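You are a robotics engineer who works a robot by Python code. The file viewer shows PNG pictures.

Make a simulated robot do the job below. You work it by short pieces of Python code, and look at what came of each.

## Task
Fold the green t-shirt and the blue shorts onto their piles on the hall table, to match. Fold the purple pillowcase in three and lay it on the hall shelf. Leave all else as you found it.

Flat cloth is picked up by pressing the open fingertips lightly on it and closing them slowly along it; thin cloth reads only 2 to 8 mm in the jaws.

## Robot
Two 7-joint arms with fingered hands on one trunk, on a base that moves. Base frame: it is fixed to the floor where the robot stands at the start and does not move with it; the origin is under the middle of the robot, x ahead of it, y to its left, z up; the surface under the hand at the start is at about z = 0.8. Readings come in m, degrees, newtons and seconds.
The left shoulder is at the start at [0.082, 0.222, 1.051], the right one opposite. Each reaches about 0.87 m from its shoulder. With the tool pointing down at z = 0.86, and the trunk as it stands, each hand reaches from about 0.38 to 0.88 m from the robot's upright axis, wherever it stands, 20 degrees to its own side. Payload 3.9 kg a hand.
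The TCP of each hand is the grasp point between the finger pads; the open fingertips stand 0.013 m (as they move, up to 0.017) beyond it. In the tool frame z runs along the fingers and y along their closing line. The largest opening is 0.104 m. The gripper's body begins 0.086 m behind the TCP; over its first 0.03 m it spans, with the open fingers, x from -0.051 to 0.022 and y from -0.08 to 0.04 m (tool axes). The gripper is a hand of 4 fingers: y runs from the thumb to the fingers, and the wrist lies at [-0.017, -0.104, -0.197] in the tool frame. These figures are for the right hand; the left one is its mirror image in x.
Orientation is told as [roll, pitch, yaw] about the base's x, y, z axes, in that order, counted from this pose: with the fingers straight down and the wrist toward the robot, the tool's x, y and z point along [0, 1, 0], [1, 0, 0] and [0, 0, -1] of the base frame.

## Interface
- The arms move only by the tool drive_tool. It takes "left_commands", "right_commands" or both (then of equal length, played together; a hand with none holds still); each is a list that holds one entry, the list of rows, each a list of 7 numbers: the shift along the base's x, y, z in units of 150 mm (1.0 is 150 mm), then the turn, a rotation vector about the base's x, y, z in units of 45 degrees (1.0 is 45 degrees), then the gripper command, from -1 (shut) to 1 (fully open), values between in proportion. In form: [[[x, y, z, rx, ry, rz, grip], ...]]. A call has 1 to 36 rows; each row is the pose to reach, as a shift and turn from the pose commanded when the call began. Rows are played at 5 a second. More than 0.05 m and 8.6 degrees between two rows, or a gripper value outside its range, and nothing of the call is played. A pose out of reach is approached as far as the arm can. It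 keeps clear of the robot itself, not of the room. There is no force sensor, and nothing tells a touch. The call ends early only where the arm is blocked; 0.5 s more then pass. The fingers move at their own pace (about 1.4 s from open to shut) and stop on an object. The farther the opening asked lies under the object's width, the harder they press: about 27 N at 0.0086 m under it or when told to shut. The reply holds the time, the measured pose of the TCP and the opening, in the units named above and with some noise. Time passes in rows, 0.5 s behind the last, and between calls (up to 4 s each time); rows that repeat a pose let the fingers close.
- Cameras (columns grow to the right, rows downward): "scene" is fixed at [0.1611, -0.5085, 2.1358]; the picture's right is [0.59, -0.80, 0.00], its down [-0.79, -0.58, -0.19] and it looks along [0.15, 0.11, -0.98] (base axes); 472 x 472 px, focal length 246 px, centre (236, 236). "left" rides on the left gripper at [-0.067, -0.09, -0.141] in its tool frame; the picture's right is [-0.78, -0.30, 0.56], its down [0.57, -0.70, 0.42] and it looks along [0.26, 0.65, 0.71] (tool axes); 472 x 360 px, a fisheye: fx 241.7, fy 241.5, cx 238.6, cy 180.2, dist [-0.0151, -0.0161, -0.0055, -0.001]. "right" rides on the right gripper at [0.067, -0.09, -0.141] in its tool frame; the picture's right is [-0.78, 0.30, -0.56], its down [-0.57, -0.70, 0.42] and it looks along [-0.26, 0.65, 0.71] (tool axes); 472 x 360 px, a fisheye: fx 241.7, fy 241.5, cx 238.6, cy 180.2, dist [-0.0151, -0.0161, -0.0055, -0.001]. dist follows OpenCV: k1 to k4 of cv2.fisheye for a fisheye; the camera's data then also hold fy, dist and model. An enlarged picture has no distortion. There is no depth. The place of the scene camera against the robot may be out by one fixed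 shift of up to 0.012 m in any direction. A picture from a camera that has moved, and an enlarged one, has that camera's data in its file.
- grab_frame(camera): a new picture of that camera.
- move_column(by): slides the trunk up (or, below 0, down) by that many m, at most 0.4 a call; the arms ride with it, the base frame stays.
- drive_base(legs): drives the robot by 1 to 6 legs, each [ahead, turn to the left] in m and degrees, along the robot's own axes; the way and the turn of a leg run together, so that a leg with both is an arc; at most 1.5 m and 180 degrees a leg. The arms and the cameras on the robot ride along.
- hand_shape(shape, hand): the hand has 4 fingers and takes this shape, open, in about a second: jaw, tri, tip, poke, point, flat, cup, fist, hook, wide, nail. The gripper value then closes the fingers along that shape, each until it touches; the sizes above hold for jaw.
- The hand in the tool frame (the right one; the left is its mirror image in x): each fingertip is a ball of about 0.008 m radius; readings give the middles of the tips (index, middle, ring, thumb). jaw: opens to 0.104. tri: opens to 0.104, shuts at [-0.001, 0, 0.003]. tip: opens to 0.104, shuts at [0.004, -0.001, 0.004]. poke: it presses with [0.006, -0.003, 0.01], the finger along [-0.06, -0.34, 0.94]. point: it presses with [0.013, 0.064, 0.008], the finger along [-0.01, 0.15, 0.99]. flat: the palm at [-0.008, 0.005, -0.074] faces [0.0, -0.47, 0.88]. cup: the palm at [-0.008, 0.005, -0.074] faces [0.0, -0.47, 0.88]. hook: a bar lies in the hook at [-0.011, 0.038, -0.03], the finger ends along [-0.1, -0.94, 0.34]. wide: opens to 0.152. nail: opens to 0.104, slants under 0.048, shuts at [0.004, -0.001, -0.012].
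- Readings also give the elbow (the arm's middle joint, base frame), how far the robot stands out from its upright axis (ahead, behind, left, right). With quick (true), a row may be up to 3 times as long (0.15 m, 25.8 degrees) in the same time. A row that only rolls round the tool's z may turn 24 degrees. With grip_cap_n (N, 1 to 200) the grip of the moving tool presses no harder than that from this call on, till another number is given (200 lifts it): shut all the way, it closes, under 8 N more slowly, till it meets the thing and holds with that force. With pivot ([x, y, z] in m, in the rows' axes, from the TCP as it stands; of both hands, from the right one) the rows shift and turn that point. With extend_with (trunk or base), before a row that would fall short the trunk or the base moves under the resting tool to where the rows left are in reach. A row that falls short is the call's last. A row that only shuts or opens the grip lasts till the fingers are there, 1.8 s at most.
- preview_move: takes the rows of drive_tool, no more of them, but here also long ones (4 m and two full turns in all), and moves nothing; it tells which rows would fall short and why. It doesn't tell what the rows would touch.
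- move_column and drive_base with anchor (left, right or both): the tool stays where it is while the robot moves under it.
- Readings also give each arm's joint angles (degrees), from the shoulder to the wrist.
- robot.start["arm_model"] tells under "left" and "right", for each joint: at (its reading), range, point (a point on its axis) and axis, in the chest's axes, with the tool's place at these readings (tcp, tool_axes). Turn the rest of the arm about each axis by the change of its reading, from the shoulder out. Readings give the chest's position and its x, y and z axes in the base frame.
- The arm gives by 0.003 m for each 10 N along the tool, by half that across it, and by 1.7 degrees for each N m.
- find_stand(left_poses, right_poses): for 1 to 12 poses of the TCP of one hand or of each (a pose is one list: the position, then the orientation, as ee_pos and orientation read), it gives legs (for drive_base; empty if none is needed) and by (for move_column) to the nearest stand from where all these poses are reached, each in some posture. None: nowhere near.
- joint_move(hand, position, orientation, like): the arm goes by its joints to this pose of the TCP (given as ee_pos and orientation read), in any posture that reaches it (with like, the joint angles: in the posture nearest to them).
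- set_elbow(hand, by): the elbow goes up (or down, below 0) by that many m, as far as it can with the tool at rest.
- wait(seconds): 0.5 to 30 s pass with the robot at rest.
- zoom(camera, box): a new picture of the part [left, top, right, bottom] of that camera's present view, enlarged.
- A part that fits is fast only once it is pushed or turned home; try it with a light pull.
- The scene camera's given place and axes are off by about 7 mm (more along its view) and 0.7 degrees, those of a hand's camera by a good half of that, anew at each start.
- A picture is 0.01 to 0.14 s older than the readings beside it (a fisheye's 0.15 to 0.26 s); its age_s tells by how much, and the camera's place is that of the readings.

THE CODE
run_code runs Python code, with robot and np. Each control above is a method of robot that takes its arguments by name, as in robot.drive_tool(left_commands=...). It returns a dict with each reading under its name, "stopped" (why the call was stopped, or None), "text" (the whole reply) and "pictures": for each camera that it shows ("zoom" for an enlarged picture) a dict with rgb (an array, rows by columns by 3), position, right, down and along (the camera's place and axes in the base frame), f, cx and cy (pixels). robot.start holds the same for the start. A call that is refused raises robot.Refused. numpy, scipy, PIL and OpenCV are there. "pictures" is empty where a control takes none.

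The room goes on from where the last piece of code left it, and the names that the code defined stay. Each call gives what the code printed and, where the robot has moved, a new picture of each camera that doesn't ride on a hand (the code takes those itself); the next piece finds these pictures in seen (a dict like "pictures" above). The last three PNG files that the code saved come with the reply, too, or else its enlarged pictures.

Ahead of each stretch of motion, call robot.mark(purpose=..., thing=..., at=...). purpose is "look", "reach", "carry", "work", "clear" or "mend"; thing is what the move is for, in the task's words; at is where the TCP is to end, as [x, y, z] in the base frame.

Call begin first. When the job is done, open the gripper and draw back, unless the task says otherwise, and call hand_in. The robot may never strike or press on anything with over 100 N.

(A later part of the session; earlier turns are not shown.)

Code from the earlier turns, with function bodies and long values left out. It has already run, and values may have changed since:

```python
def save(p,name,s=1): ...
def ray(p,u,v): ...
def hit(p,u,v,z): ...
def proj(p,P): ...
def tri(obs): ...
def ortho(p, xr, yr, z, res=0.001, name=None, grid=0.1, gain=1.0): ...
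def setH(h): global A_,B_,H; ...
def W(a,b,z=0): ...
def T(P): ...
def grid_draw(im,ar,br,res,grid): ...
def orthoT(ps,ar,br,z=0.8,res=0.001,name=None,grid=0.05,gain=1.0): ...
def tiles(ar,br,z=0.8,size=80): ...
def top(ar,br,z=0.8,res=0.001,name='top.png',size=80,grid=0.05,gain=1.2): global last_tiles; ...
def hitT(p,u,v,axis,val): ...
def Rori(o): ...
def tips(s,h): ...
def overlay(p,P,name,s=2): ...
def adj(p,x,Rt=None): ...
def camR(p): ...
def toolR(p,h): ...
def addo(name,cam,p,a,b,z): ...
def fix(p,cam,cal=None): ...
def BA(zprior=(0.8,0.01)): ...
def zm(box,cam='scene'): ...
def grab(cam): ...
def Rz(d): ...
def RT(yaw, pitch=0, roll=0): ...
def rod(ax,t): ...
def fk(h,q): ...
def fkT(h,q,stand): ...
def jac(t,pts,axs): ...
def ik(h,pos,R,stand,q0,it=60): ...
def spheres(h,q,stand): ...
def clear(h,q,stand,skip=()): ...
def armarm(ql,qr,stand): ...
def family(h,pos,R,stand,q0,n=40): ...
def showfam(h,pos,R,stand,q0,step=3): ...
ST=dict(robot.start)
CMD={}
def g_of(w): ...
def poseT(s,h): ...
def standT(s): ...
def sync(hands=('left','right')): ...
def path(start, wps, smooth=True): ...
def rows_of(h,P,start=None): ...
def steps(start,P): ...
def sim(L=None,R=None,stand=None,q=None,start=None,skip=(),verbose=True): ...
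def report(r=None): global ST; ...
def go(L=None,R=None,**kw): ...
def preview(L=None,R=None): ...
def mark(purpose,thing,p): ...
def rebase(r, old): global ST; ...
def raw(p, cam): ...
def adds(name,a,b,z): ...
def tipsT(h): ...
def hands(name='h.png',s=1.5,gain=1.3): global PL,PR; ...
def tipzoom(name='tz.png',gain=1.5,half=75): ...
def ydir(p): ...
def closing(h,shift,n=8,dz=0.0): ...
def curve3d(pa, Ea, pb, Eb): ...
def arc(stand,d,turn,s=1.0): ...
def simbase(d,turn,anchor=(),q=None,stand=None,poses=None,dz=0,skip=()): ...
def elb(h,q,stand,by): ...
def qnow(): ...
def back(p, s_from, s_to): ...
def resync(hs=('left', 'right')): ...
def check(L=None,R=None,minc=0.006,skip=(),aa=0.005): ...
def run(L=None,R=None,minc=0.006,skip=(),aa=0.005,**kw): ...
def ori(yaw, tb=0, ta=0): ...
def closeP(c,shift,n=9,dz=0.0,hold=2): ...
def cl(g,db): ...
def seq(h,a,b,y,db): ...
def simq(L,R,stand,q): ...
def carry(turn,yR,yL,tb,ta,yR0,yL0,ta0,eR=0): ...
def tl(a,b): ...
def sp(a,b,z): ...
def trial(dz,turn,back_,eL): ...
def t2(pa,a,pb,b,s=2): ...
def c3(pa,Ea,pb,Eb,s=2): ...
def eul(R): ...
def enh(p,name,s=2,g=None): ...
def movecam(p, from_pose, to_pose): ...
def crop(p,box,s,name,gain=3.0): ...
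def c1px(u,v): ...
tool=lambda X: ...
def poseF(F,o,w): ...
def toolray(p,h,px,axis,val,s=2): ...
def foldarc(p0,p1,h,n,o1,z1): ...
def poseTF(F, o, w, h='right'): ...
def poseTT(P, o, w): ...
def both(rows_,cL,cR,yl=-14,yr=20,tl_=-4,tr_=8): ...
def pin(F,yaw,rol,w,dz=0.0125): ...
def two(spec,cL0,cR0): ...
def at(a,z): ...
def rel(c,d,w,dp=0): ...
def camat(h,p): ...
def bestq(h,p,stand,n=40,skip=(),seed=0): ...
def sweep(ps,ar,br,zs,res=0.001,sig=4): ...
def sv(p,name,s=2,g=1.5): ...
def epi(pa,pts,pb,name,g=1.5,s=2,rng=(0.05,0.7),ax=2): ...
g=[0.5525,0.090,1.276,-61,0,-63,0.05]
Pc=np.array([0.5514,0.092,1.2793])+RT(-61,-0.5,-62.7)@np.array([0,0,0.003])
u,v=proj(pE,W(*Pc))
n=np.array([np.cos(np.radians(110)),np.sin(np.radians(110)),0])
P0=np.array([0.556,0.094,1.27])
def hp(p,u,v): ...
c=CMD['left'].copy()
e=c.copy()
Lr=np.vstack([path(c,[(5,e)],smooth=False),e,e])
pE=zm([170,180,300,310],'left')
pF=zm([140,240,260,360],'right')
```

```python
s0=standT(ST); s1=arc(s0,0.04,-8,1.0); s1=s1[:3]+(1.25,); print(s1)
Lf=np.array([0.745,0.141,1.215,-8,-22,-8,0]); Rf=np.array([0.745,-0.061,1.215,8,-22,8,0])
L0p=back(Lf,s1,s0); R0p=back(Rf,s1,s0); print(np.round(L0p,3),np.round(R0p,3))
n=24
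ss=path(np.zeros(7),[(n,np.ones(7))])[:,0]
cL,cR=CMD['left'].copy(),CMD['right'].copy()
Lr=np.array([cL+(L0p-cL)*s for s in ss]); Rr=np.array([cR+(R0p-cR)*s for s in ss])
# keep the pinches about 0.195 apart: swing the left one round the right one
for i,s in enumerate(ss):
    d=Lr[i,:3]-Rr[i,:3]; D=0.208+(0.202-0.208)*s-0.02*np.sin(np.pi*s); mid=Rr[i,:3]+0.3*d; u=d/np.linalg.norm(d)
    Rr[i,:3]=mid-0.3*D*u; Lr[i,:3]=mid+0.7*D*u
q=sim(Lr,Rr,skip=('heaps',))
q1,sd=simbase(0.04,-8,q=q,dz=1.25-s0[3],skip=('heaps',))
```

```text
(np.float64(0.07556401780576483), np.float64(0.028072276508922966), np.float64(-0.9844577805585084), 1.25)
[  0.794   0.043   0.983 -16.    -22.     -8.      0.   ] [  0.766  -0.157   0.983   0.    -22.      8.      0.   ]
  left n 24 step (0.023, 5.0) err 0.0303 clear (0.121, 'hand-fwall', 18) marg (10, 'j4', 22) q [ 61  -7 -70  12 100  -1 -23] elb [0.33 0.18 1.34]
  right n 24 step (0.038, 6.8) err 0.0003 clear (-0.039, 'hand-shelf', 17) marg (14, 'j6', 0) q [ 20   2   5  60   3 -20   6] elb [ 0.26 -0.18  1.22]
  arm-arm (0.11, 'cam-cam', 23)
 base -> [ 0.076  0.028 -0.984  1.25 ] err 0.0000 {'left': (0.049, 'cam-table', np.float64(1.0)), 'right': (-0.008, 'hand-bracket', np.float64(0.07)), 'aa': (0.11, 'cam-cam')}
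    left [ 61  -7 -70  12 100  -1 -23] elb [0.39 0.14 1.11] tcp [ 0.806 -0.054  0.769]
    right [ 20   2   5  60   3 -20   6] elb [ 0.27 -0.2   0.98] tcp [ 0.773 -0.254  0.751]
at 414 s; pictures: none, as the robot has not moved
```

```python
L0p=back(Lf,s0,s1); R0p=back(Rf,s0,s1); print(np.round(L0p,3),np.round(R0p,3))
def level(L0p,R0p,n=24):
    ss=path(np.zeros(7),[(n,np.ones(7))])[:,0]
    cL,cR=CMD['left'].copy(),CMD['right'].copy()
    Lr=np.array([cL+(L0p-cL)*s for s in ss]); Rr=np.array([cR+(R0p-cR)*s for s in ss])
    D0=np.linalg.norm(cL[:3]-cR[:3]); D1=np.linalg.norm(L0p[:3]-R0p[:3])
    for i,s in enumerate(ss):
        d=Lr[i,:3]-Rr[i,:3]; D=D0+(D1-D0)*s-0.015*np.sin(np.pi*s); mid=Rr[i,:3]+0.3*d; u=d/np.linalg.norm(d)
        Rr[i,:3]=mid-0.3*D*u; Lr[i,:3]=mid+0.7*D*u
    return Lr,Rr
Lr,Rr=level(L0p,R0p,22)
q=sim(Lr,Rr,skip=('heaps',))
q1,sd=simbase(0.04,-8,q=q,dz=1.25-s0[3],skip=('heaps',))
print(np.round(Lr[::3,:3],3),np.round(Rr[::3,:3],3))
```

```text
[  0.683   0.231   1.447   0.    -22.     -8.      0.   ] [  0.711   0.031   1.447  16.    -22.      8.      0.   ]
  left n 22 step (0.02, 6.3) err 0.0003 clear (0.07, 'upper-lwall', 14) marg (24, 'j6', 0) q [ 56  58 -38 114  42 -67  56] elb [0.27 0.48 1.43]
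  right n 22 step (0.014, 6.4) err 0.0002 clear (0.121, 'upper-knob', 13) marg (14, 'j6', 0) q [ 52  36 -27 109  30 -79  45] elb [ 0.4  -0.27  1.36]
  arm-arm (0.104, 'cam-cam', 21)
 base -> [ 0.076  0.028 -0.984  1.25 ] err 0.0000 {'left': (0.089, 'upper-lwall', np.float64(0.07)), 'right': (0.076, 'upper-handle', np.float64(1.0)), 'aa': (0.104, 'cam-cam')}
    left [ 56  58 -38 114  42 -67  56] elb [0.37 0.44 1.2 ] tcp [0.745 0.141 1.215]
    right [ 52  36 -27 109  30 -79  45] elb [ 0.39 -0.32  1.13] tcp [ 0.745 -0.061  1.215]
[[0.549 0.091 1.275]
 [0.561 0.104 1.282]
 [0.582 0.131 1.299]
 [0.607 0.168 1.33 ]
 [0.632 0.2   1.373]
 [0.657 0.22  1.412]
 [0.675 0.228 1.438]
 [0.683 0.231 1.447]] [[0.526 0.06  1.48 ]
 [0.541 0.057 1.48 ]
 [0.569 0.05  1.479]
 [0.605 0.04  1.474]
 [0.644 0.033 1.464]
 [0.678 0.03  1.454]
 [0.702 0.03  1.449]
 [0.711 0.031 1.447]]
at 414 s; pictures: none, as the robot has not moved
```

```python
mark('work','purple pillowcase',L0p)
run(Lr,Rr,skip=('heaps',))
hands('h.png',1.5,1.4)
```

```text
left n 22 step (0.02, 6.3) err 0.0003 clear (0.07, 'upper-lwall', 14) marg (24, 'j6', 0) q [ 56  58 -38 114  42 -67  56] elb [0.27 0.48 1.43]
  right n 22 step (0.014, 6.4) err 0.0002 clear (0.121, 'upper-knob', 13) marg (14, 'j6', 0) q [ 52  36 -27 109  30 -79  45] elb [ 0.4  -0.27  1.36]
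  arm-arm (0.104, 'cam-cam', 21)
t 419.4 stand [0.036 0.026 7.028 1.482]
  left [0.6829 0.2314 1.4507] [ -0.6 -22.2  -7.4] dev [0.1 0.4 3.6] w 0.0 q [ 56  58 -38 114  42 -67  56] elb [0.27 0.48 1.43] (0.087, 'upper-lwall')
  right [0.7103 0.0313 1.4518] [ 15.9 -22.6   8.3] dev [-0.6  0.4  4.7] w 0.0002 q [ 51  35 -26 110  30 -79  45] elb [ 0.39 -0.27  1.36] (0.149, 'upper-knob')
at 420 s; pictures: scene, h.png
```

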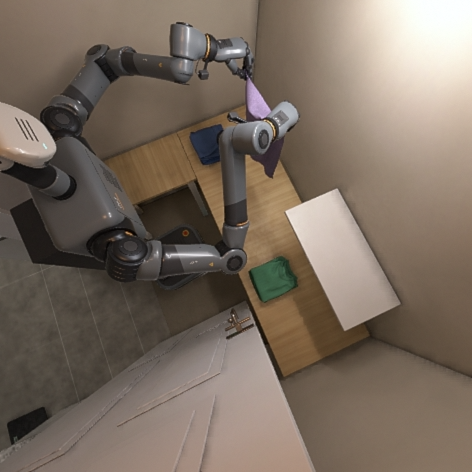

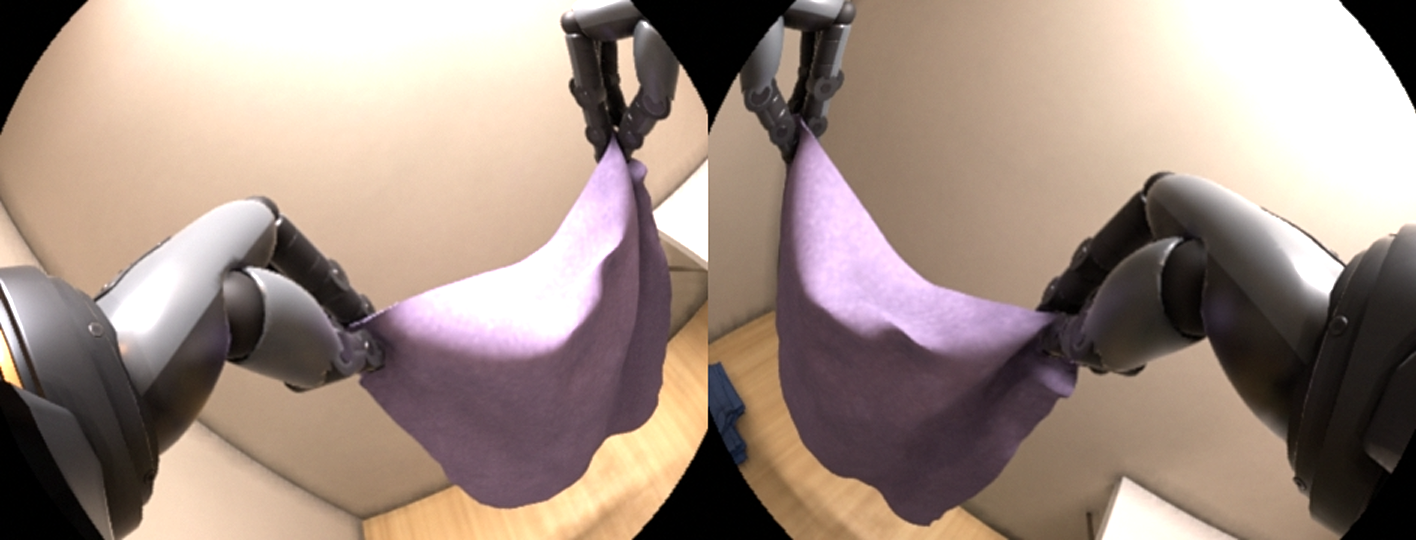

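```python
pE=zm([215,85,472,350],'left'); sv(pE,'e.png',2,1.25)
pF=zm([20,70,290,360],'right'); sv(pF,'f.png',2,1.3)
pS=zm([205,70,315,180]); sv(pS,'s.png',2,1.5)
```

```text
at 425 s; pictures: e.png, f.png, s.png
```

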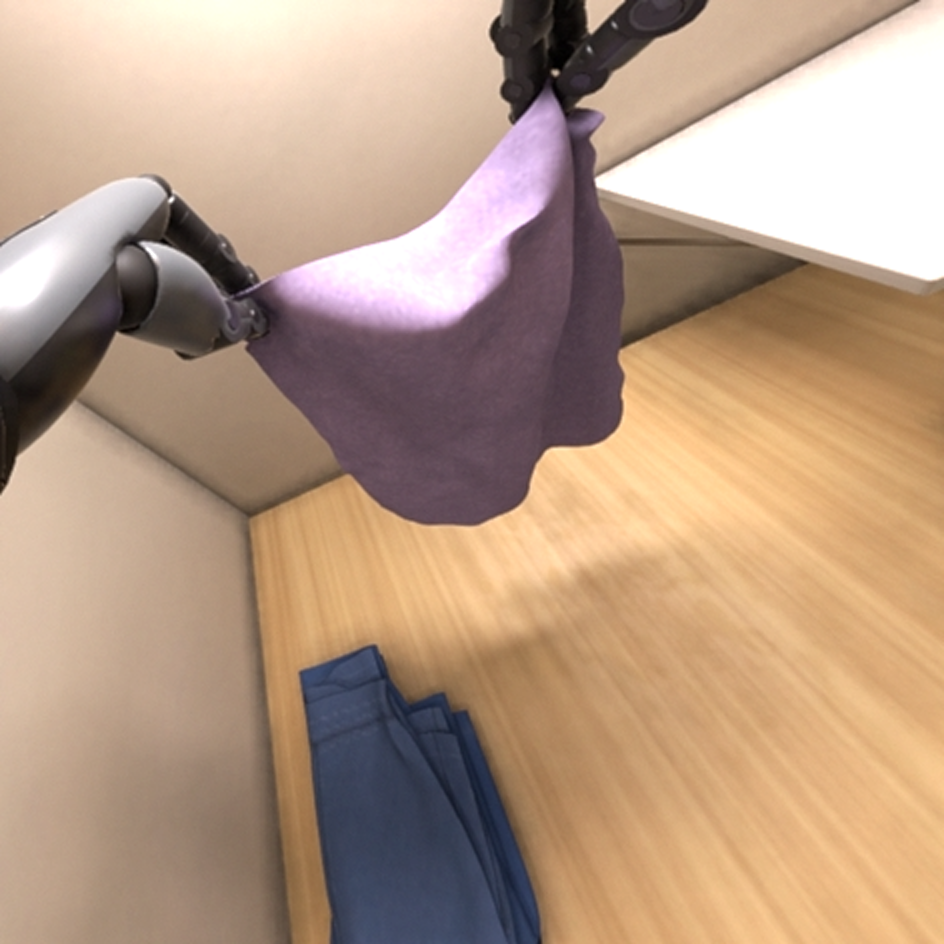

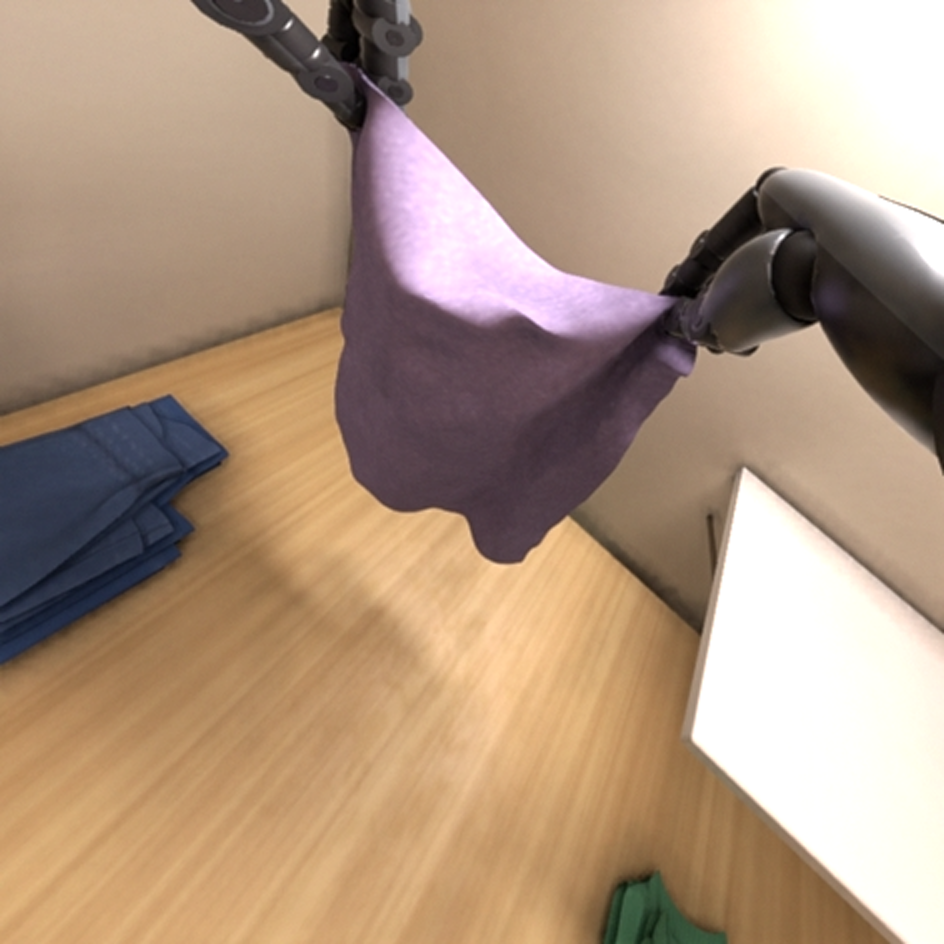

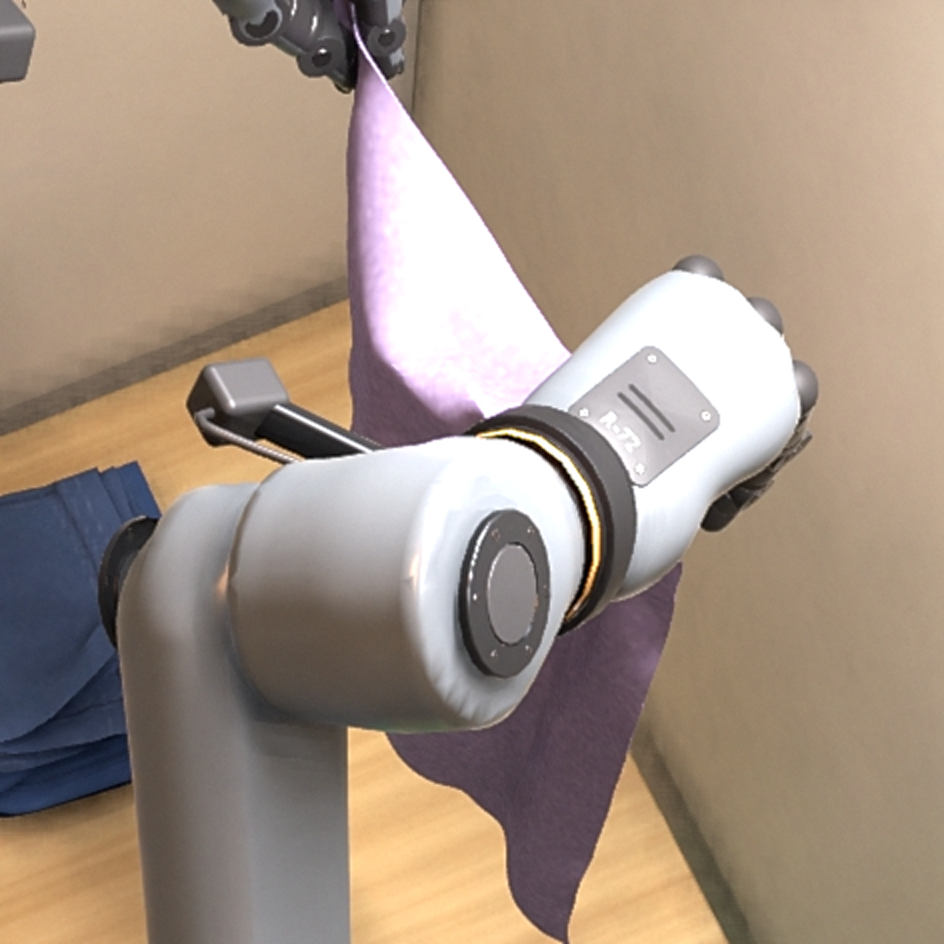

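```python
top_=c3(pS,[(357,35),(385,85),(430,145),(480,215),(530,295),(570,355)],pF,[(360,75),(410,115),(470,180),(520,238),(565,272),(620,288),(670,295)])
pS2=zm([235,140,295,200]); sv(pS2,'s.png',2,1.6)
pE2=zm([290,260,450,360],'left'); sv(pE2,'e.png',2,1.5)
pF2=zm([50,270,180,360],'right'); sv(pF2,'f.png',2,1.6)
```

```text
[[0.676 0.222 1.468]
 [0.677 0.199 1.467]
 [0.686 0.179 1.456]
 [0.697 0.156 1.439]
 [0.706 0.127 1.426]
 [0.708 0.097 1.426]] [0.    0.023 0.049 0.079 0.112 0.142]
at 425 s; pictures: s.png, e.png, f.png
```

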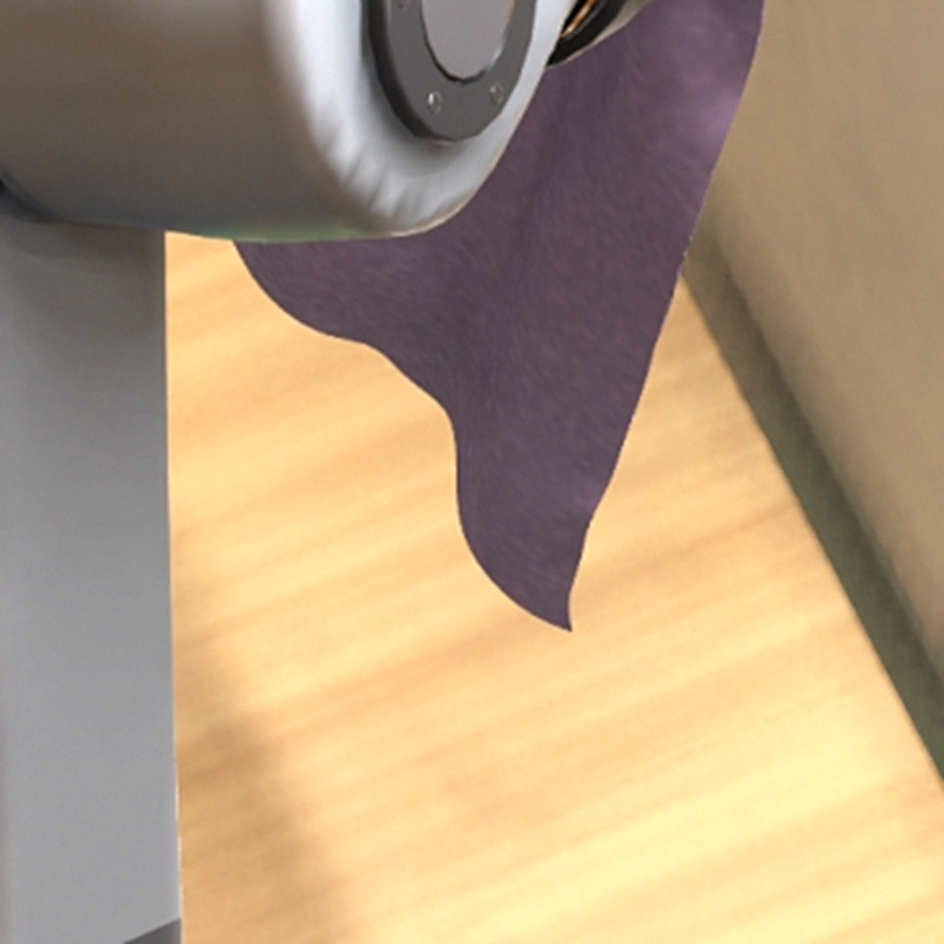

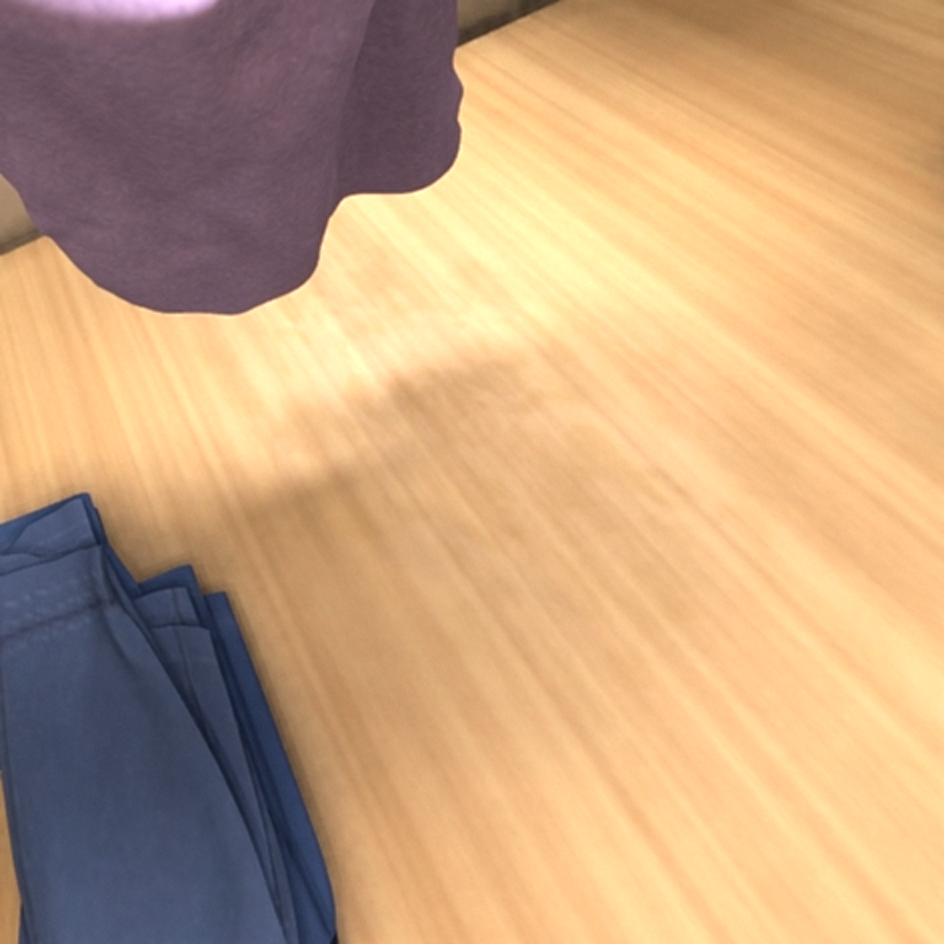

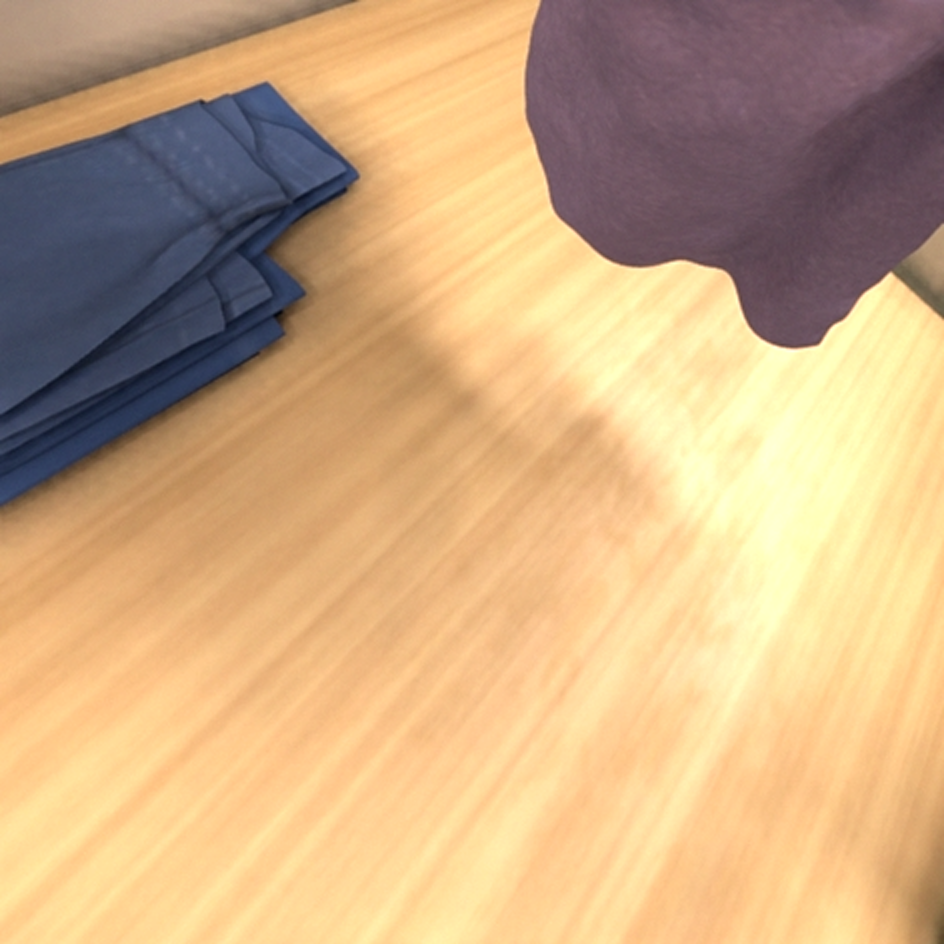

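```python
bot=c3(pS2,[(240,250),(290,315),(370,345),(445,410),(460,500),(490,580),(570,630)],pE2,[(50,238),(100,288),(170,312),(240,312),(315,270),(330,215),(350,195),(420,190),(455,160),(461,90)])
for z in (1.05,1.07,1.09): print(hitT(pS2,285,315,2,z))
```

```text
[[0.695 0.185 1.01 ]
 [0.696 0.154 1.019]
 [0.664 0.058 1.192]
 [0.709 0.082 1.075]
 [0.729 0.092 0.98 ]
 [0.746 0.089 0.911]
 [0.764 0.062 0.908]] [0.    0.032 0.233 0.361 0.458 0.53  0.561]
[0.72  0.014 1.05 ]
[0.714 0.007 1.07 ]
[ 0.708 -0.     1.09 ]
at 425 s; pictures: none, as the robot has not moved
```

```python
BC=0.04
def two(a,z,pitch,hs=0.109,w=0,yaw=8,rol=8,bc=None):
    bc=BC if bc is None else bc
    return np.array([a,bc+hs,z,-yaw,pitch,-rol,w]),np.array([a,bc-hs,z,yaw,pitch,rol,w])
def path2(sL,sR,wps,smooth=True):
    return path(sL,[(n,p[0]) for n,p in wps],smooth),path(sR,[(n,p[1]) for n,p in wps],smooth)
s0=standT(ST)
for d,turn,zc in ((0.04,-8,1.267),(0.06,-8,1.255)):
    print('=====',d,turn,zc)
    q1,sd=simbase(d,turn,dz=zc-s0[3],skip=('heaps',))
    st={h:back(CMD[h],sd,s0) for h in CMD}
    Lr,Rr=path2(st['left'],st['right'],[(5,two(0.76,1.19,-22)),(7,two(0.66,1.10,-24)),(10,two(0.50,0.95,-12)),(5,two(0.48,0.915,5)),(6,two(0.55,0.895,20)),(5,two(0.595,0.83,26)),(8,two(0.75,0.87,-5,w=0.04)),(4,two(0.745,0.812,-8,w=0.04)),(10,two(0.62,0.93,-15)),(10,two(0.50,0.83,-25)),(8,two(0.49,0.812,8,w=0.05))])
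    k=0; q=q1
    for n in (22,16,12,20,8):
        q=sim(Lr[k:k+n],Rr[k:k+n],stand=sd,q=q,start=st if k==0 else {'left':Lr[k-1],'right':Rr[k-1]},skip=('heaps','table')); k+=n; print()
```

```text
===== 0.04 -8 1.267
 base -> [ 0.076  0.028 -0.972  1.267] err 0.0000 {'left': (0.089, 'upper-lwall', np.float64(0.07)), 'right': (0.078, 'upper-handle', np.float64(1.0)), 'aa': (0.105, 'cam-cam')}
    left [ 56  58 -38 114  42 -67  56] elb [0.37 0.44 1.22] tcp [0.745 0.141 1.232]
    right [ 51  35 -26 110  30 -79  45] elb [ 0.39 -0.32  1.15] tcp [ 0.743 -0.06   1.233]
  left n 22 step (0.026, 1.9) err 0.0003 clear (0.065, 'upper-lwall', 16) marg (3, 'j4', 16) q [-25   7 -28 141  -8 -67  15] elb [0.05 0.27 0.99]
  right n 22 step (0.026, 1.9) err 0.0002 clear (0.026, 'upper-handle', 11) marg (4, 'j4', 19) q [ -5  43 -44 140  -7 -65  55] elb [ 0.13 -0.38  1.04]
  arm-arm (0.106, 'cam-cam', 0)

  left n 16 step (0.02, 3.9) err 0.0002 clear (0.121, 'upper-side', 7) marg (4, 'j4', 0) q [ 15   2 -14  93  10 -93  17] elb [0.25 0.25 0.99]
  right n 16 step (0.02, 3.9) err 0.0003 clear (0.052, 'upper-handle', 9) marg (4, 'j4', 0) q [ 26  28 -41  95  36 -83  42] elb [ 0.3  -0.3   1.04]
  arm-arm (0.086, 'cam-cam', 14)

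  left n 12 step (0.027, 5.5) err 0.0002 clear (0.131, 'hand-fwall', 7) marg (23, 'j6', 0) q [ 19   4 -13  76   8 -47  12] elb [0.28 0.25 1.  ]
  right n 12 step (0.027, 5.5) err 0.0003 clear (0.063, 'wrist-shelf', 5) marg (34, 'j6', 0) q [ 28  22 -42  74  14 -41  42] elb [ 0.31 -0.27  1.03]
  arm-arm (0.087, 'cam-cam', 0)

  left n 20 step (0.023, 1.3) err 0.0001 clear (0.12, 'upper-side', 9) marg (19, 'j4', 12) q [-37   5 -26 121  -8 -23   8] elb [-0.01  0.25  1.02]
  right n 20 step (0.023, 1.3) err 0.0001 clear (0.068, 'upper-handle', 6) marg (22, 'j4', 11) q [-25  25 -38 114 -41 -25  61] elb [ 0.03 -0.29  1.01]
  arm-arm (0.113, 'cam-cam', 0)

  left n 8 step (0.004, 6.1) err 0.0001 clear (0.13, 'upper-side', 7) marg (22, 'j4', 2) q [-19   3 -24 120  -2 -71  13] elb [0.08 0.25 0.98]
  right n 8 step (0.004, 6.1) err 0.0002 clear (0.103, 'upper-door', 5) marg (23, 'j4', 4) q [ -2  35 -45 120   7 -67  49] elb [ 0.15 -0.34  1.01]
  arm-arm (0.1, 'cam-cam', 7)

===== 0.06 -8 1.255
 base -> [ 0.096  0.029 -0.972  1.255] err 0.0000 {'left': (0.089, 'upper-lwall', np.float64(0.07)), 'right': (0.088, 'upper-handle', np.float64(1.0)), 'aa': (0.105, 'cam-cam')}
    left [ 56  58 -38 114  42 -67  56] elb [0.39 0.45 1.21] tcp [0.764 0.142 1.22 ]
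    right [ 51  35 -26 110  30 -79  45] elb [ 0.41 -0.32  1.13] tcp [ 0.763 -0.059  1.221]
  left n 22 step (0.026, 1.9) err 0.0934 clear (0.065, 'upper-lwall', 13) marg (3, 'j2', 16) q [-34 -20 -30 141 -14 -69 -11] elb [0.06 0.13 1.01]
  right n 22 step (0.026, 1.9) err 0.0002 clear (0.018, 'upper-handle', 12) marg (3, 'j4', 15) q [-34 -16 -36 141 -17 -67  -6] elb [ 0.04 -0.09  1.01]
  arm-arm (0.106, 'cam-cam', 0)

  left n 16 step (0.02, 3.9) err 0.0935 clear (0.167, 'upper-side', 14) marg (3, 'j2', 0) q [ 12 -16  -1  95  -8 -96   2] elb [0.25 0.17 0.98]
  right n 16 step (0.02, 3.9) err 0.0002 clear (0.096, 'wrist-shelf', 15) marg (3, 'j2', 3) q [ 13 -17  -5  92  -9 -95   5] elb [ 0.25 -0.11  0.99]
  arm-arm (0.086, 'cam-cam', 14)

  left n 12 step (0.027, 5.5) err 0.0002 clear (0.131, 'hand-fwall', 7) marg (8, 'j2', 0) q [ 16 -11   2  82   0 -52  -3] elb [0.28 0.19 0.99]
  right n 12 step (0.027, 5.5) err 0.0002 clear (0.063, 'wrist-shelf', 5) marg (7, 'j2', 0) q [ 18 -12  -3  78  -2 -51   1] elb [ 0.27 -0.13  0.99]
  arm-arm (0.087, 'cam-cam', 0)

  left n 20 step (0.023, 1.3) err 0.0001 clear (0.131, 'wrist-side', 19) marg (5, 'j2', 7) q [-45  -7 -24 127   7 -28 -19] elb [-0.01  0.19  1.02]
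  right n 20 step (0.023, 1.3) err 0.0001 clear (0.114, 'hand-bracket', 0) marg (6, 'j2', 6) q [-43  -6 -29 124  -3 -26 -10] elb [-0.01 -0.13  1.02]
  arm-arm (0.113, 'cam-cam', 0)

  left n 8 step (0.004, 6.1) err 0.0001 clear (0.132, 'wrist-side', 0) marg (3, 'j2', 5) q [-27 -20 -18 122 -12 -73  -8] elb [0.08 0.14 1.  ]
  right n 8 step (0.004, 6.1) err 0.0001 clear (0.233, 'upper-knob', 5) marg (5, 'j2', 6) q [-27 -18 -24 120 -15 -72  -3] elb [ 0.08 -0.09  0.99]
  arm-arm (0.1, 'cam-cam', 7)
at 425 s; pictures: none, as the robot has not moved
```

```python
for d,turn,zc,BC in ((0.0,0,1.26,0.09),(0.0,-6,1.26,0.05),(0.0,0,1.245,0.09)):
    print('=====',d,turn,zc)
    q1,sd=simbase(d,turn,dz=zc-s0[3],skip=('heaps',))
    st={h:back(CMD[h],sd,s0) for h in CMD}
    Lr,Rr=path2(st['left'],st['right'],[(6,two(0.76,1.19,-18)),(7,two(0.66,1.10,-12)),(9,two(0.50,0.95,2)),(5,two(0.48,0.915,10)),(6,two(0.55,0.895,20)),(5,two(0.595,0.83,26)),(8,two(0.75,0.87,-5,w=0.04)),(4,two(0.745,0.812,-12,w=0.04)),(10,two(0.62,0.93,-15)),(10,two(0.50,0.83,-25)),(8,two(0.49,0.812,8,w=0.05))])
    k=0; q=q1
    for n in (22,16,12,20,8):
        q=sim(Lr[k:k+n],Rr[k:k+n],stand=sd,q=q,start=st if k==0 else {'left':Lr[k-1],'right':Rr[k-1]},skip=('heaps','table')); k+=n; print()
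```

```text
===== 0.0 0 1.26
 base -> [0.036 0.026 7.028 1.26 ] err 0.0000 {'left': (0.087, 'upper-lwall', np.float64(0.07)), 'right': (0.12, 'upper-handle', np.float64(1.0)), 'aa': (0.105, 'cam-cam')}
    left [ 56  58 -38 114  42 -67  56] elb [0.27 0.48 1.21] tcp [0.682 0.231 1.225]
    right [ 51  35 -26 110  30 -79  45] elb [ 0.39 -0.27  1.14] tcp [0.709 0.031 1.226]
  left n 22 step (0.029, 2.1) err 0.0002 clear (0.057, 'upper-lwall', 20) marg (11, 'j4', 20) q [ 26  64 -50 133  33 -63  61] elb [0.17 0.51 1.14]
  right n 22 step (0.029, 2.1) err 0.0003 clear (0.048, 'upper-handle', 17) marg (9, 'j4', 19) q [  9  40 -40 135  12 -85  60] elb [ 0.22 -0.35  1.03]
  arm-arm (0.105, 'cam-cam', 0)

  left n 16 step (0.02, 1.8) err 0.0002 clear (0.058, 'upper-lwall', 0) marg (11, 'j4', 0) q [ 46  38 -60  84  58 -69  40] elb [0.29 0.41 1.11]
  right n 16 step (0.02, 1.8) err 0.0003 clear (0.061, 'upper-handle', 0) marg (9, 'j4', 0) q [ 28  29 -39  92  38 -82  47] elb [ 0.31 -0.27  1.04]
  arm-arm (0.086, 'cam-cam', 14)

  left n 12 step (0.027, 5.3) err 0.0000 clear (0.131, 'hand-fwall', 7) marg (47, 'j6', 0) q [ 43  26 -57  61  28 -26  43] elb [0.29 0.36 1.07]
  right n 12 step (0.027, 5.3) err 0.0003 clear (0.09, 'wrist-shelf', 5) marg (34, 'j6', 0) q [ 28  23 -40  71   6 -37  52] elb [ 0.31 -0.25  1.03]
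  arm-arm (0.087, 'cam-cam', 0)

  left n 20 step (0.023, 1.4) err 0.0002 clear (0.081, 'wrist-side', 19) marg (28, 'j4', 12) q [-10  39 -40 111 -27 -23  64] elb [0.03 0.42 1.02]
  right n 20 step (0.023, 1.4) err 0.0001 clear (0.076, 'upper-handle', 8) marg (24, 'j4', 13) q [-18  28 -41 112 -47 -35  75] elb [ 0.08 -0.31  1.  ]
  arm-arm (0.115, 'cam-cam', 0)

  left n 8 step (0.004, 6.1) err 0.0002 clear (0.083, 'wrist-side', 0) marg (27, 'j4', 4) q [ 18  51 -56 116  24 -56  55] elb [0.15 0.47 1.07]
  right n 8 step (0.004, 6.1) err 0.0002 clear (0.11, 'upper-handle', 7) marg (26, 'j4', 4) q [  1  33 -43 117   6 -70  55] elb [ 0.18 -0.32  1.  ]
  arm-arm (0.1, 'cam-cam', 7)

===== 0.0 -6 1.26
 base -> [0.036 0.026 1.028 1.26 ] err 0.0000 {'left': (0.089, 'upper-lwall', np.float64(0.07)), 'right': (0.076, 'upper-handle', np.float64(1.0)), 'aa': (0.105, 'cam-cam')}
    left [ 56  58 -38 114  42 -67  56] elb [0.32 0.45 1.21] tcp [0.7   0.162 1.225]
    right [ 51  35 -26 110  30 -79  45] elb [ 0.36 -0.31  1.14] tcp [ 0.706 -0.039  1.226]
  left n 22 step (0.029, 1.7) err 0.0002 clear (0.068, 'upper-lwall', 20) marg (7, 'j4', 20) q [ 22  65 -49 137  28 -66  68] elb [0.2  0.5  1.14]
  right n 22 step (0.029, 1.7) err 0.0003 clear (0.037, 'upper-handle', 15) marg (10, 'j4', 20) q [ 11  41 -39 134  17 -82  55] elb [ 0.19 -0.37  1.03]
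  arm-arm (0.105, 'cam-cam', 0)

  left n 16 step (0.02, 1.8) err 0.0002 clear (0.069, 'upper-lwall', 0) marg (8, 'j4', 0) q [ 42  42 -58  90  56 -70  47] elb [0.31 0.4  1.11]
  right n 16 step (0.02, 1.8) err 0.0003 clear (0.057, 'upper-handle', 8) marg (10, 'j4', 0) q [ 32  27 -42  88  40 -81  42] elb [ 0.29 -0.29  1.05]
  arm-arm (0.086, 'cam-cam', 14)

  left n 12 step (0.027, 5.3) err 0.0000 clear (0.131, 'hand-fwall', 7) marg (47, 'j6', 0) q [ 38  31 -55  67  18 -29  53] elb [0.3  0.36 1.07]
  right n 12 step (0.027, 5.3) err 0.0000 clear (0.065, 'wrist-shelf', 5) marg (36, 'j6', 0) q [ 32  21 -42  67  11 -35  45] elb [ 0.29 -0.26  1.04]
  arm-arm (0.087, 'cam-cam', 0)

  left n 20 step (0.023, 1.4) err 0.0002 clear (0.089, 'wrist-side', 19) marg (25, 'j4', 12) q [-13  40 -41 112 -39 -28  78] elb [0.06 0.42 1.03]
  right n 20 step (0.023, 1.4) err 0.0001 clear (0.074, 'upper-handle', 7) marg (26, 'j4', 12) q [-17  27 -39 112 -38 -30  64] elb [ 0.04 -0.31  1.  ]
  arm-arm (0.115, 'cam-cam', 0)

  left n 8 step (0.004, 6.1) err 0.0002 clear (0.091, 'wrist-side', 0) marg (25, 'j4', 4) q [ 14  52 -55 118  19 -58  61] elb [0.18 0.46 1.07]
  right n 8 step (0.004, 6.1) err 0.0002 clear (0.105, 'upper-door', 4) marg (27, 'j4', 3) q [  4  34 -44 116  10 -68  51] elb [ 0.16 -0.34  1.01]
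  arm-arm (0.1, 'cam-cam', 7)

===== 0.0 0 1.245
 base -> [0.036 0.026 7.028 1.245] err 0.0000 {'left': (0.087, 'upper-lwall', np.float64(0.07)), 'right': (0.12, 'upper-handle', np.float64(0.93)), 'aa': (0.105, 'cam-cam')}
    left [ 56  58 -38 114  42 -67  56] elb [0.27 0.48 1.2 ] tcp [0.682 0.231 1.21 ]
    right [ 51  35 -26 110  30 -79  45] elb [ 0.39 -0.27  1.12] tcp [0.709 0.031 1.211]
  left n 22 step (0.029, 2.1) err 0.0002 clear (0.055, 'upper-lwall', 20) marg (9, 'j4', 21) q [ 27  65 -49 135  36 -64  61] elb [0.17 0.51 1.13]
  right n 22 step (0.029, 2.1) err 0.0002 clear (0.047, 'upper-handle', 17) marg (7, 'j4', 20) q [ 11  41 -39 137  14 -87  60] elb [ 0.23 -0.35  1.02]
  arm-arm (0.105, 'cam-cam', 0)

  left n 16 step (0.02, 1.8) err 0.0002 clear (0.056, 'upper-lwall', 0) marg (10, 'j4', 0) q [ 47  39 -59  86  59 -70  41] elb [0.29 0.41 1.1 ]
  right n 16 step (0.02, 1.8) err 0.0003 clear (0.057, 'upper-handle', 0) marg (7, 'j4', 0) q [ 29  30 -39  94  38 -84  47] elb [ 0.31 -0.28  1.03]
  arm-arm (0.086, 'cam-cam', 14)

  left n 12 step (0.027, 5.3) err 0.0000 clear (0.131, 'hand-fwall', 7) marg (46, 'j6', 0) q [ 43  28 -57  64  28 -28  44] elb [0.29 0.37 1.06]
  right n 12 step (0.027, 5.3) err 0.0000 clear (0.09, 'wrist-shelf', 5) marg (32, 'j6', 0) q [ 29  25 -40  74   7 -40  52] elb [ 0.31 -0.25  1.02]
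  arm-arm (0.087, 'cam-cam', 0)

  left n 20 step (0.023, 1.4) err 0.0002 clear (0.08, 'wrist-side', 19) marg (25, 'j4', 13) q [ -9  42 -41 114 -26 -26  65] elb [0.03 0.43 1.01]
  right n 20 step (0.023, 1.4) err 0.0003 clear (0.072, 'upper-handle', 8) marg (22, 'j4', 12) q [-17  30 -42 115 -44 -38  74] elb [ 0.08 -0.32  0.99]
  arm-arm (0.115, 'cam-cam', 0)

  left n 8 step (0.004, 6.1) err 0.0003 clear (0.082, 'wrist-side', 0) marg (25, 'j4', 3) q [ 19  53 -55 118  26 -58  55] elb [0.16 0.48 1.07]
  right n 8 step (0.004, 6.1) err 0.0003 clear (0.105, 'upper-handle', 7) marg (23, 'j4', 4) q [  2  33 -43 120   7 -72  55] elb [ 0.18 -0.32  0.99]
  arm-arm (0.1, 'cam-cam', 7)
at 425 s; pictures: none, as the robot has not moved
```

```python
BC=0.09
mark('carry','purple pillowcase',[0.70,0.13,1.23])
old=standT(ST); r=robot.move_column(by=-0.22); rebase(r,old)
print(CMD)
Lr,Rr=path2(CMD['left'],CMD['right'],[(6,two(0.765,1.205,-18,0.108)),(5,two(0.73,1.15,-14,0.108)),(5,two(0.65,1.085,-9,0.108)),(9,two(0.515,0.96,2,0.108))])
sim(Lr,Rr,skip=('heaps',))
print(np.round(Rr[:,:3],3))
```

```text
t 428.4 stand [0.035 0.026 7.023 1.26 ]
  left [0.6837 0.2327 1.2325] [ -0.6 -22.3  -7.4] dev [1.2 1.9 7.1] w 0.0 q [ 56  59 -38 114  43 -67  56] elb [0.27 0.48 1.22] (0.086, 'upper-lwall')
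  right [0.7113 0.0327 1.2318] [ 15.9 -22.6   8.3] dev [0.7 2.  6.4] w 0.0002 q [ 52  35 -27 110  30 -79  45] elb [ 0.39 -0.27  1.14] (0.12, 'upper-handle')
{'left': array([ 6.82526548e-01,  2.30710272e-01,  1.22540000e+00, -5.30191782e-03,
       -2.20000000e+01, -8.00000000e+00,  0.00000000e+00]), 'right': array([  0.710621  ,   0.03067352,   1.2254    ,  15.99469808,
       -22.        ,   8.        ,   0.        ])}
  left n 25 step (0.027, 2.1) err 0.0003 clear (0.06, 'upper-lwall', 24) marg (13, 'j4', 23) q [ 29  63 -50 131  36 -64  60] elb [0.18 0.51 1.14]
  right n 25 step (0.027, 2.1) err 0.0003 clear (0.049, 'upper-handle', 20) marg (10, 'j4', 23) q [ 12  40 -39 134  15 -86  59] elb [ 0.24 -0.34  1.03]
  arm-arm (0.103, 'cam-cam', 23)
[[ 0.715  0.027  1.225]
 [ 0.725  0.018  1.222]
 [ 0.738  0.006  1.219]
 [ 0.751 -0.005  1.215]
 [ 0.761 -0.014  1.21 ]
 [ 0.765 -0.018  1.205]
 [ 0.763 -0.018  1.198]
 [ 0.757 -0.018  1.188]
 [ 0.749 -0.018  1.175]
 [ 0.74  -0.018  1.163]
 [ 0.73  -0.018  1.15 ]
 [ 0.718 -0.018  1.138]
 [ 0.702 -0.018  1.125]
 [ 0.685 -0.018  1.112]
 [ 0.667 -0.018  1.098]
 [ 0.65  -0.018  1.085]
 [ 0.633 -0.018  1.07 ]
 [ 0.614 -0.018  1.053]
 [ 0.594 -0.018  1.035]
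 [ 0.575 -0.018  1.016]
 [ 0.556 -0.018  0.999]
 [ 0.54  -0.018  0.983]
 [ 0.527 -0.018  0.971]
 [ 0.518 -0.018  0.963]
 [ 0.515 -0.018  0.96 ]]
at 429 s; pictures: scene
```

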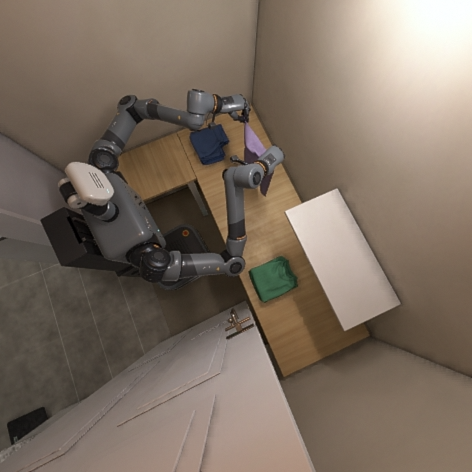

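```python
Lr,Rr=path2(CMD['left'],CMD['right'],[(7,two(0.785,1.205,-18,0.108)),(5,two(0.745,1.148,-14,0.108)),(5,two(0.66,1.082,-9,0.108)),(10,two(0.515,0.955,2,0.108))])
mark('work','purple pillowcase',Rr[-1])
run(Lr,Rr,skip=('heaps',))
hands('h.png',1.5,1.2)
pS=zm([190,120,300,230]); sv(pS,'s.png',2,1.2)
```

```text
left n 27 step (0.026, 1.8) err 0.0003 clear (0.061, 'upper-lwall', 25) marg (13, 'j4', 25) q [ 29  63 -50 131  35 -63  60] elb [0.18 0.51 1.14]
  right n 27 step (0.026, 1.8) err 0.0003 clear (0.05, 'upper-handle', 21) marg (11, 'j4', 24) q [ 12  40 -39 133  14 -85  59] elb [ 0.23 -0.34  1.03]
  arm-arm (0.103, 'cam-cam', 25)
t 435.3 stand [0.037 0.026 7.023 1.26 ]
  left [0.5153 0.1985 0.9601] [-8.5  1.5 -7.8] dev [0.3 0.5 5.1] w 0.0 q [ 28  63 -50 131  35 -63  59] elb [0.18 0.51 1.14] (0.061, 'upper-lwall')
  right [ 0.5151 -0.0169  0.9604] [8.  1.8 8.5] dev [0.1 1.1 5.4] w 0.0002 q [ 11  39 -39 134  14 -85  59] elb [ 0.23 -0.34  1.03] (0.059, 'upper-handle')
at 435 s; pictures: scene, h.png, s.png
```

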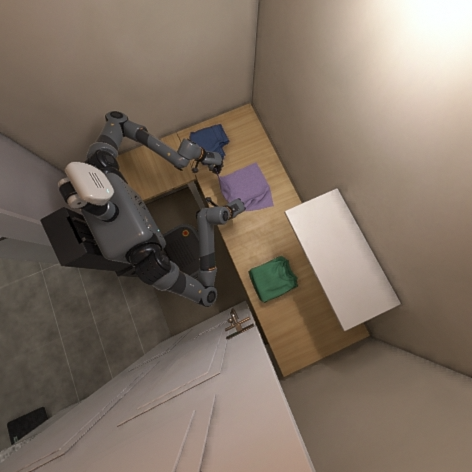

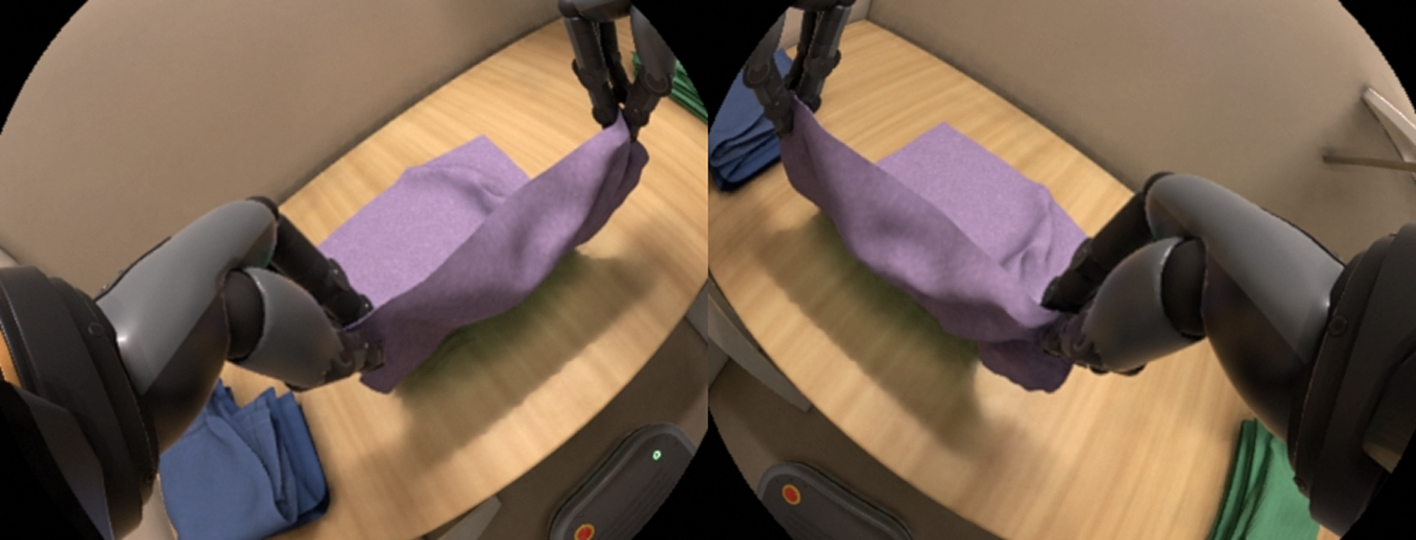

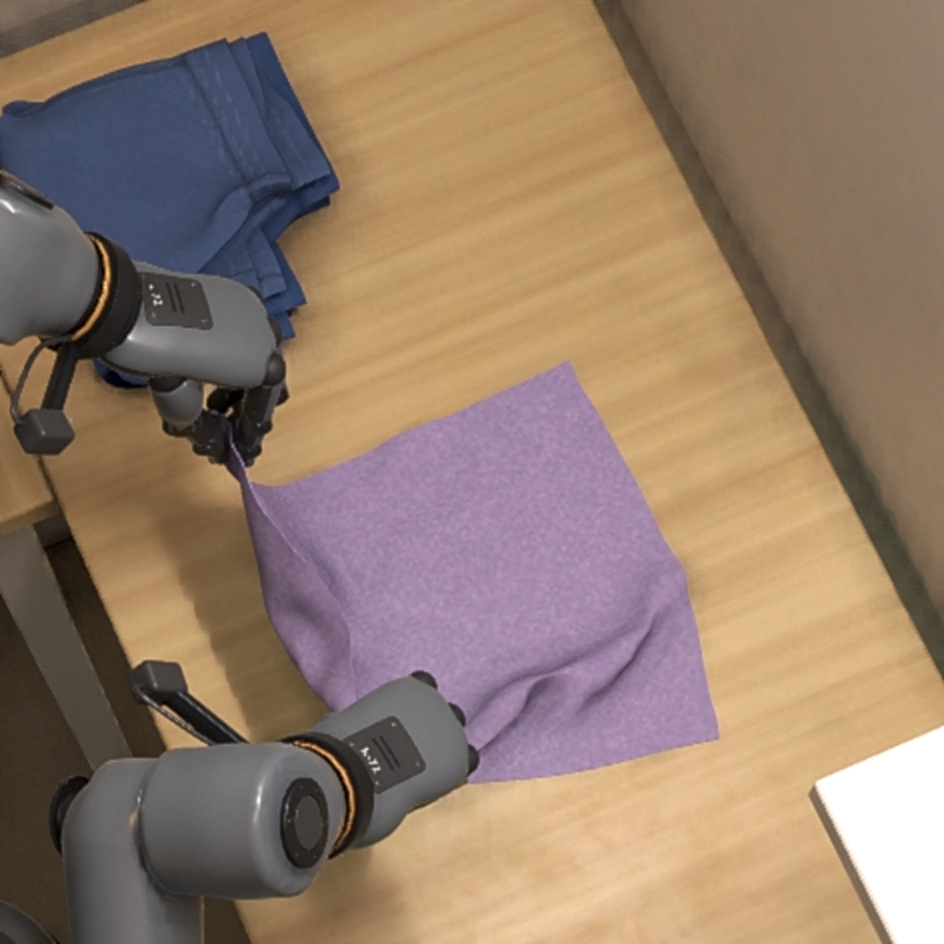

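```python
top((0.42,0.84),(-0.12,0.30),z=0.802,res=0.0005,name='top.png')
for uv in [(569,361),(718,738),(685,580),(470,782),(330,470)]: print(hitT(pS,uv[0]/2,uv[1]/2,2,0.802))
pE=zm([215,65,450,300],'left'); sv(pE,'e.png',2,1.25)
pF=zm([30,55,265,290],'right'); sv(pF,'f.png',2,1.3)
```

```text
[0.765 0.235 0.802]
[ 0.741 -0.047  0.802]
[0.769 0.06  0.802]
[ 0.581 -0.008  0.802]
[0.586 0.23  0.802]
at 435 s; pictures: top.png, e.png, f.png
```

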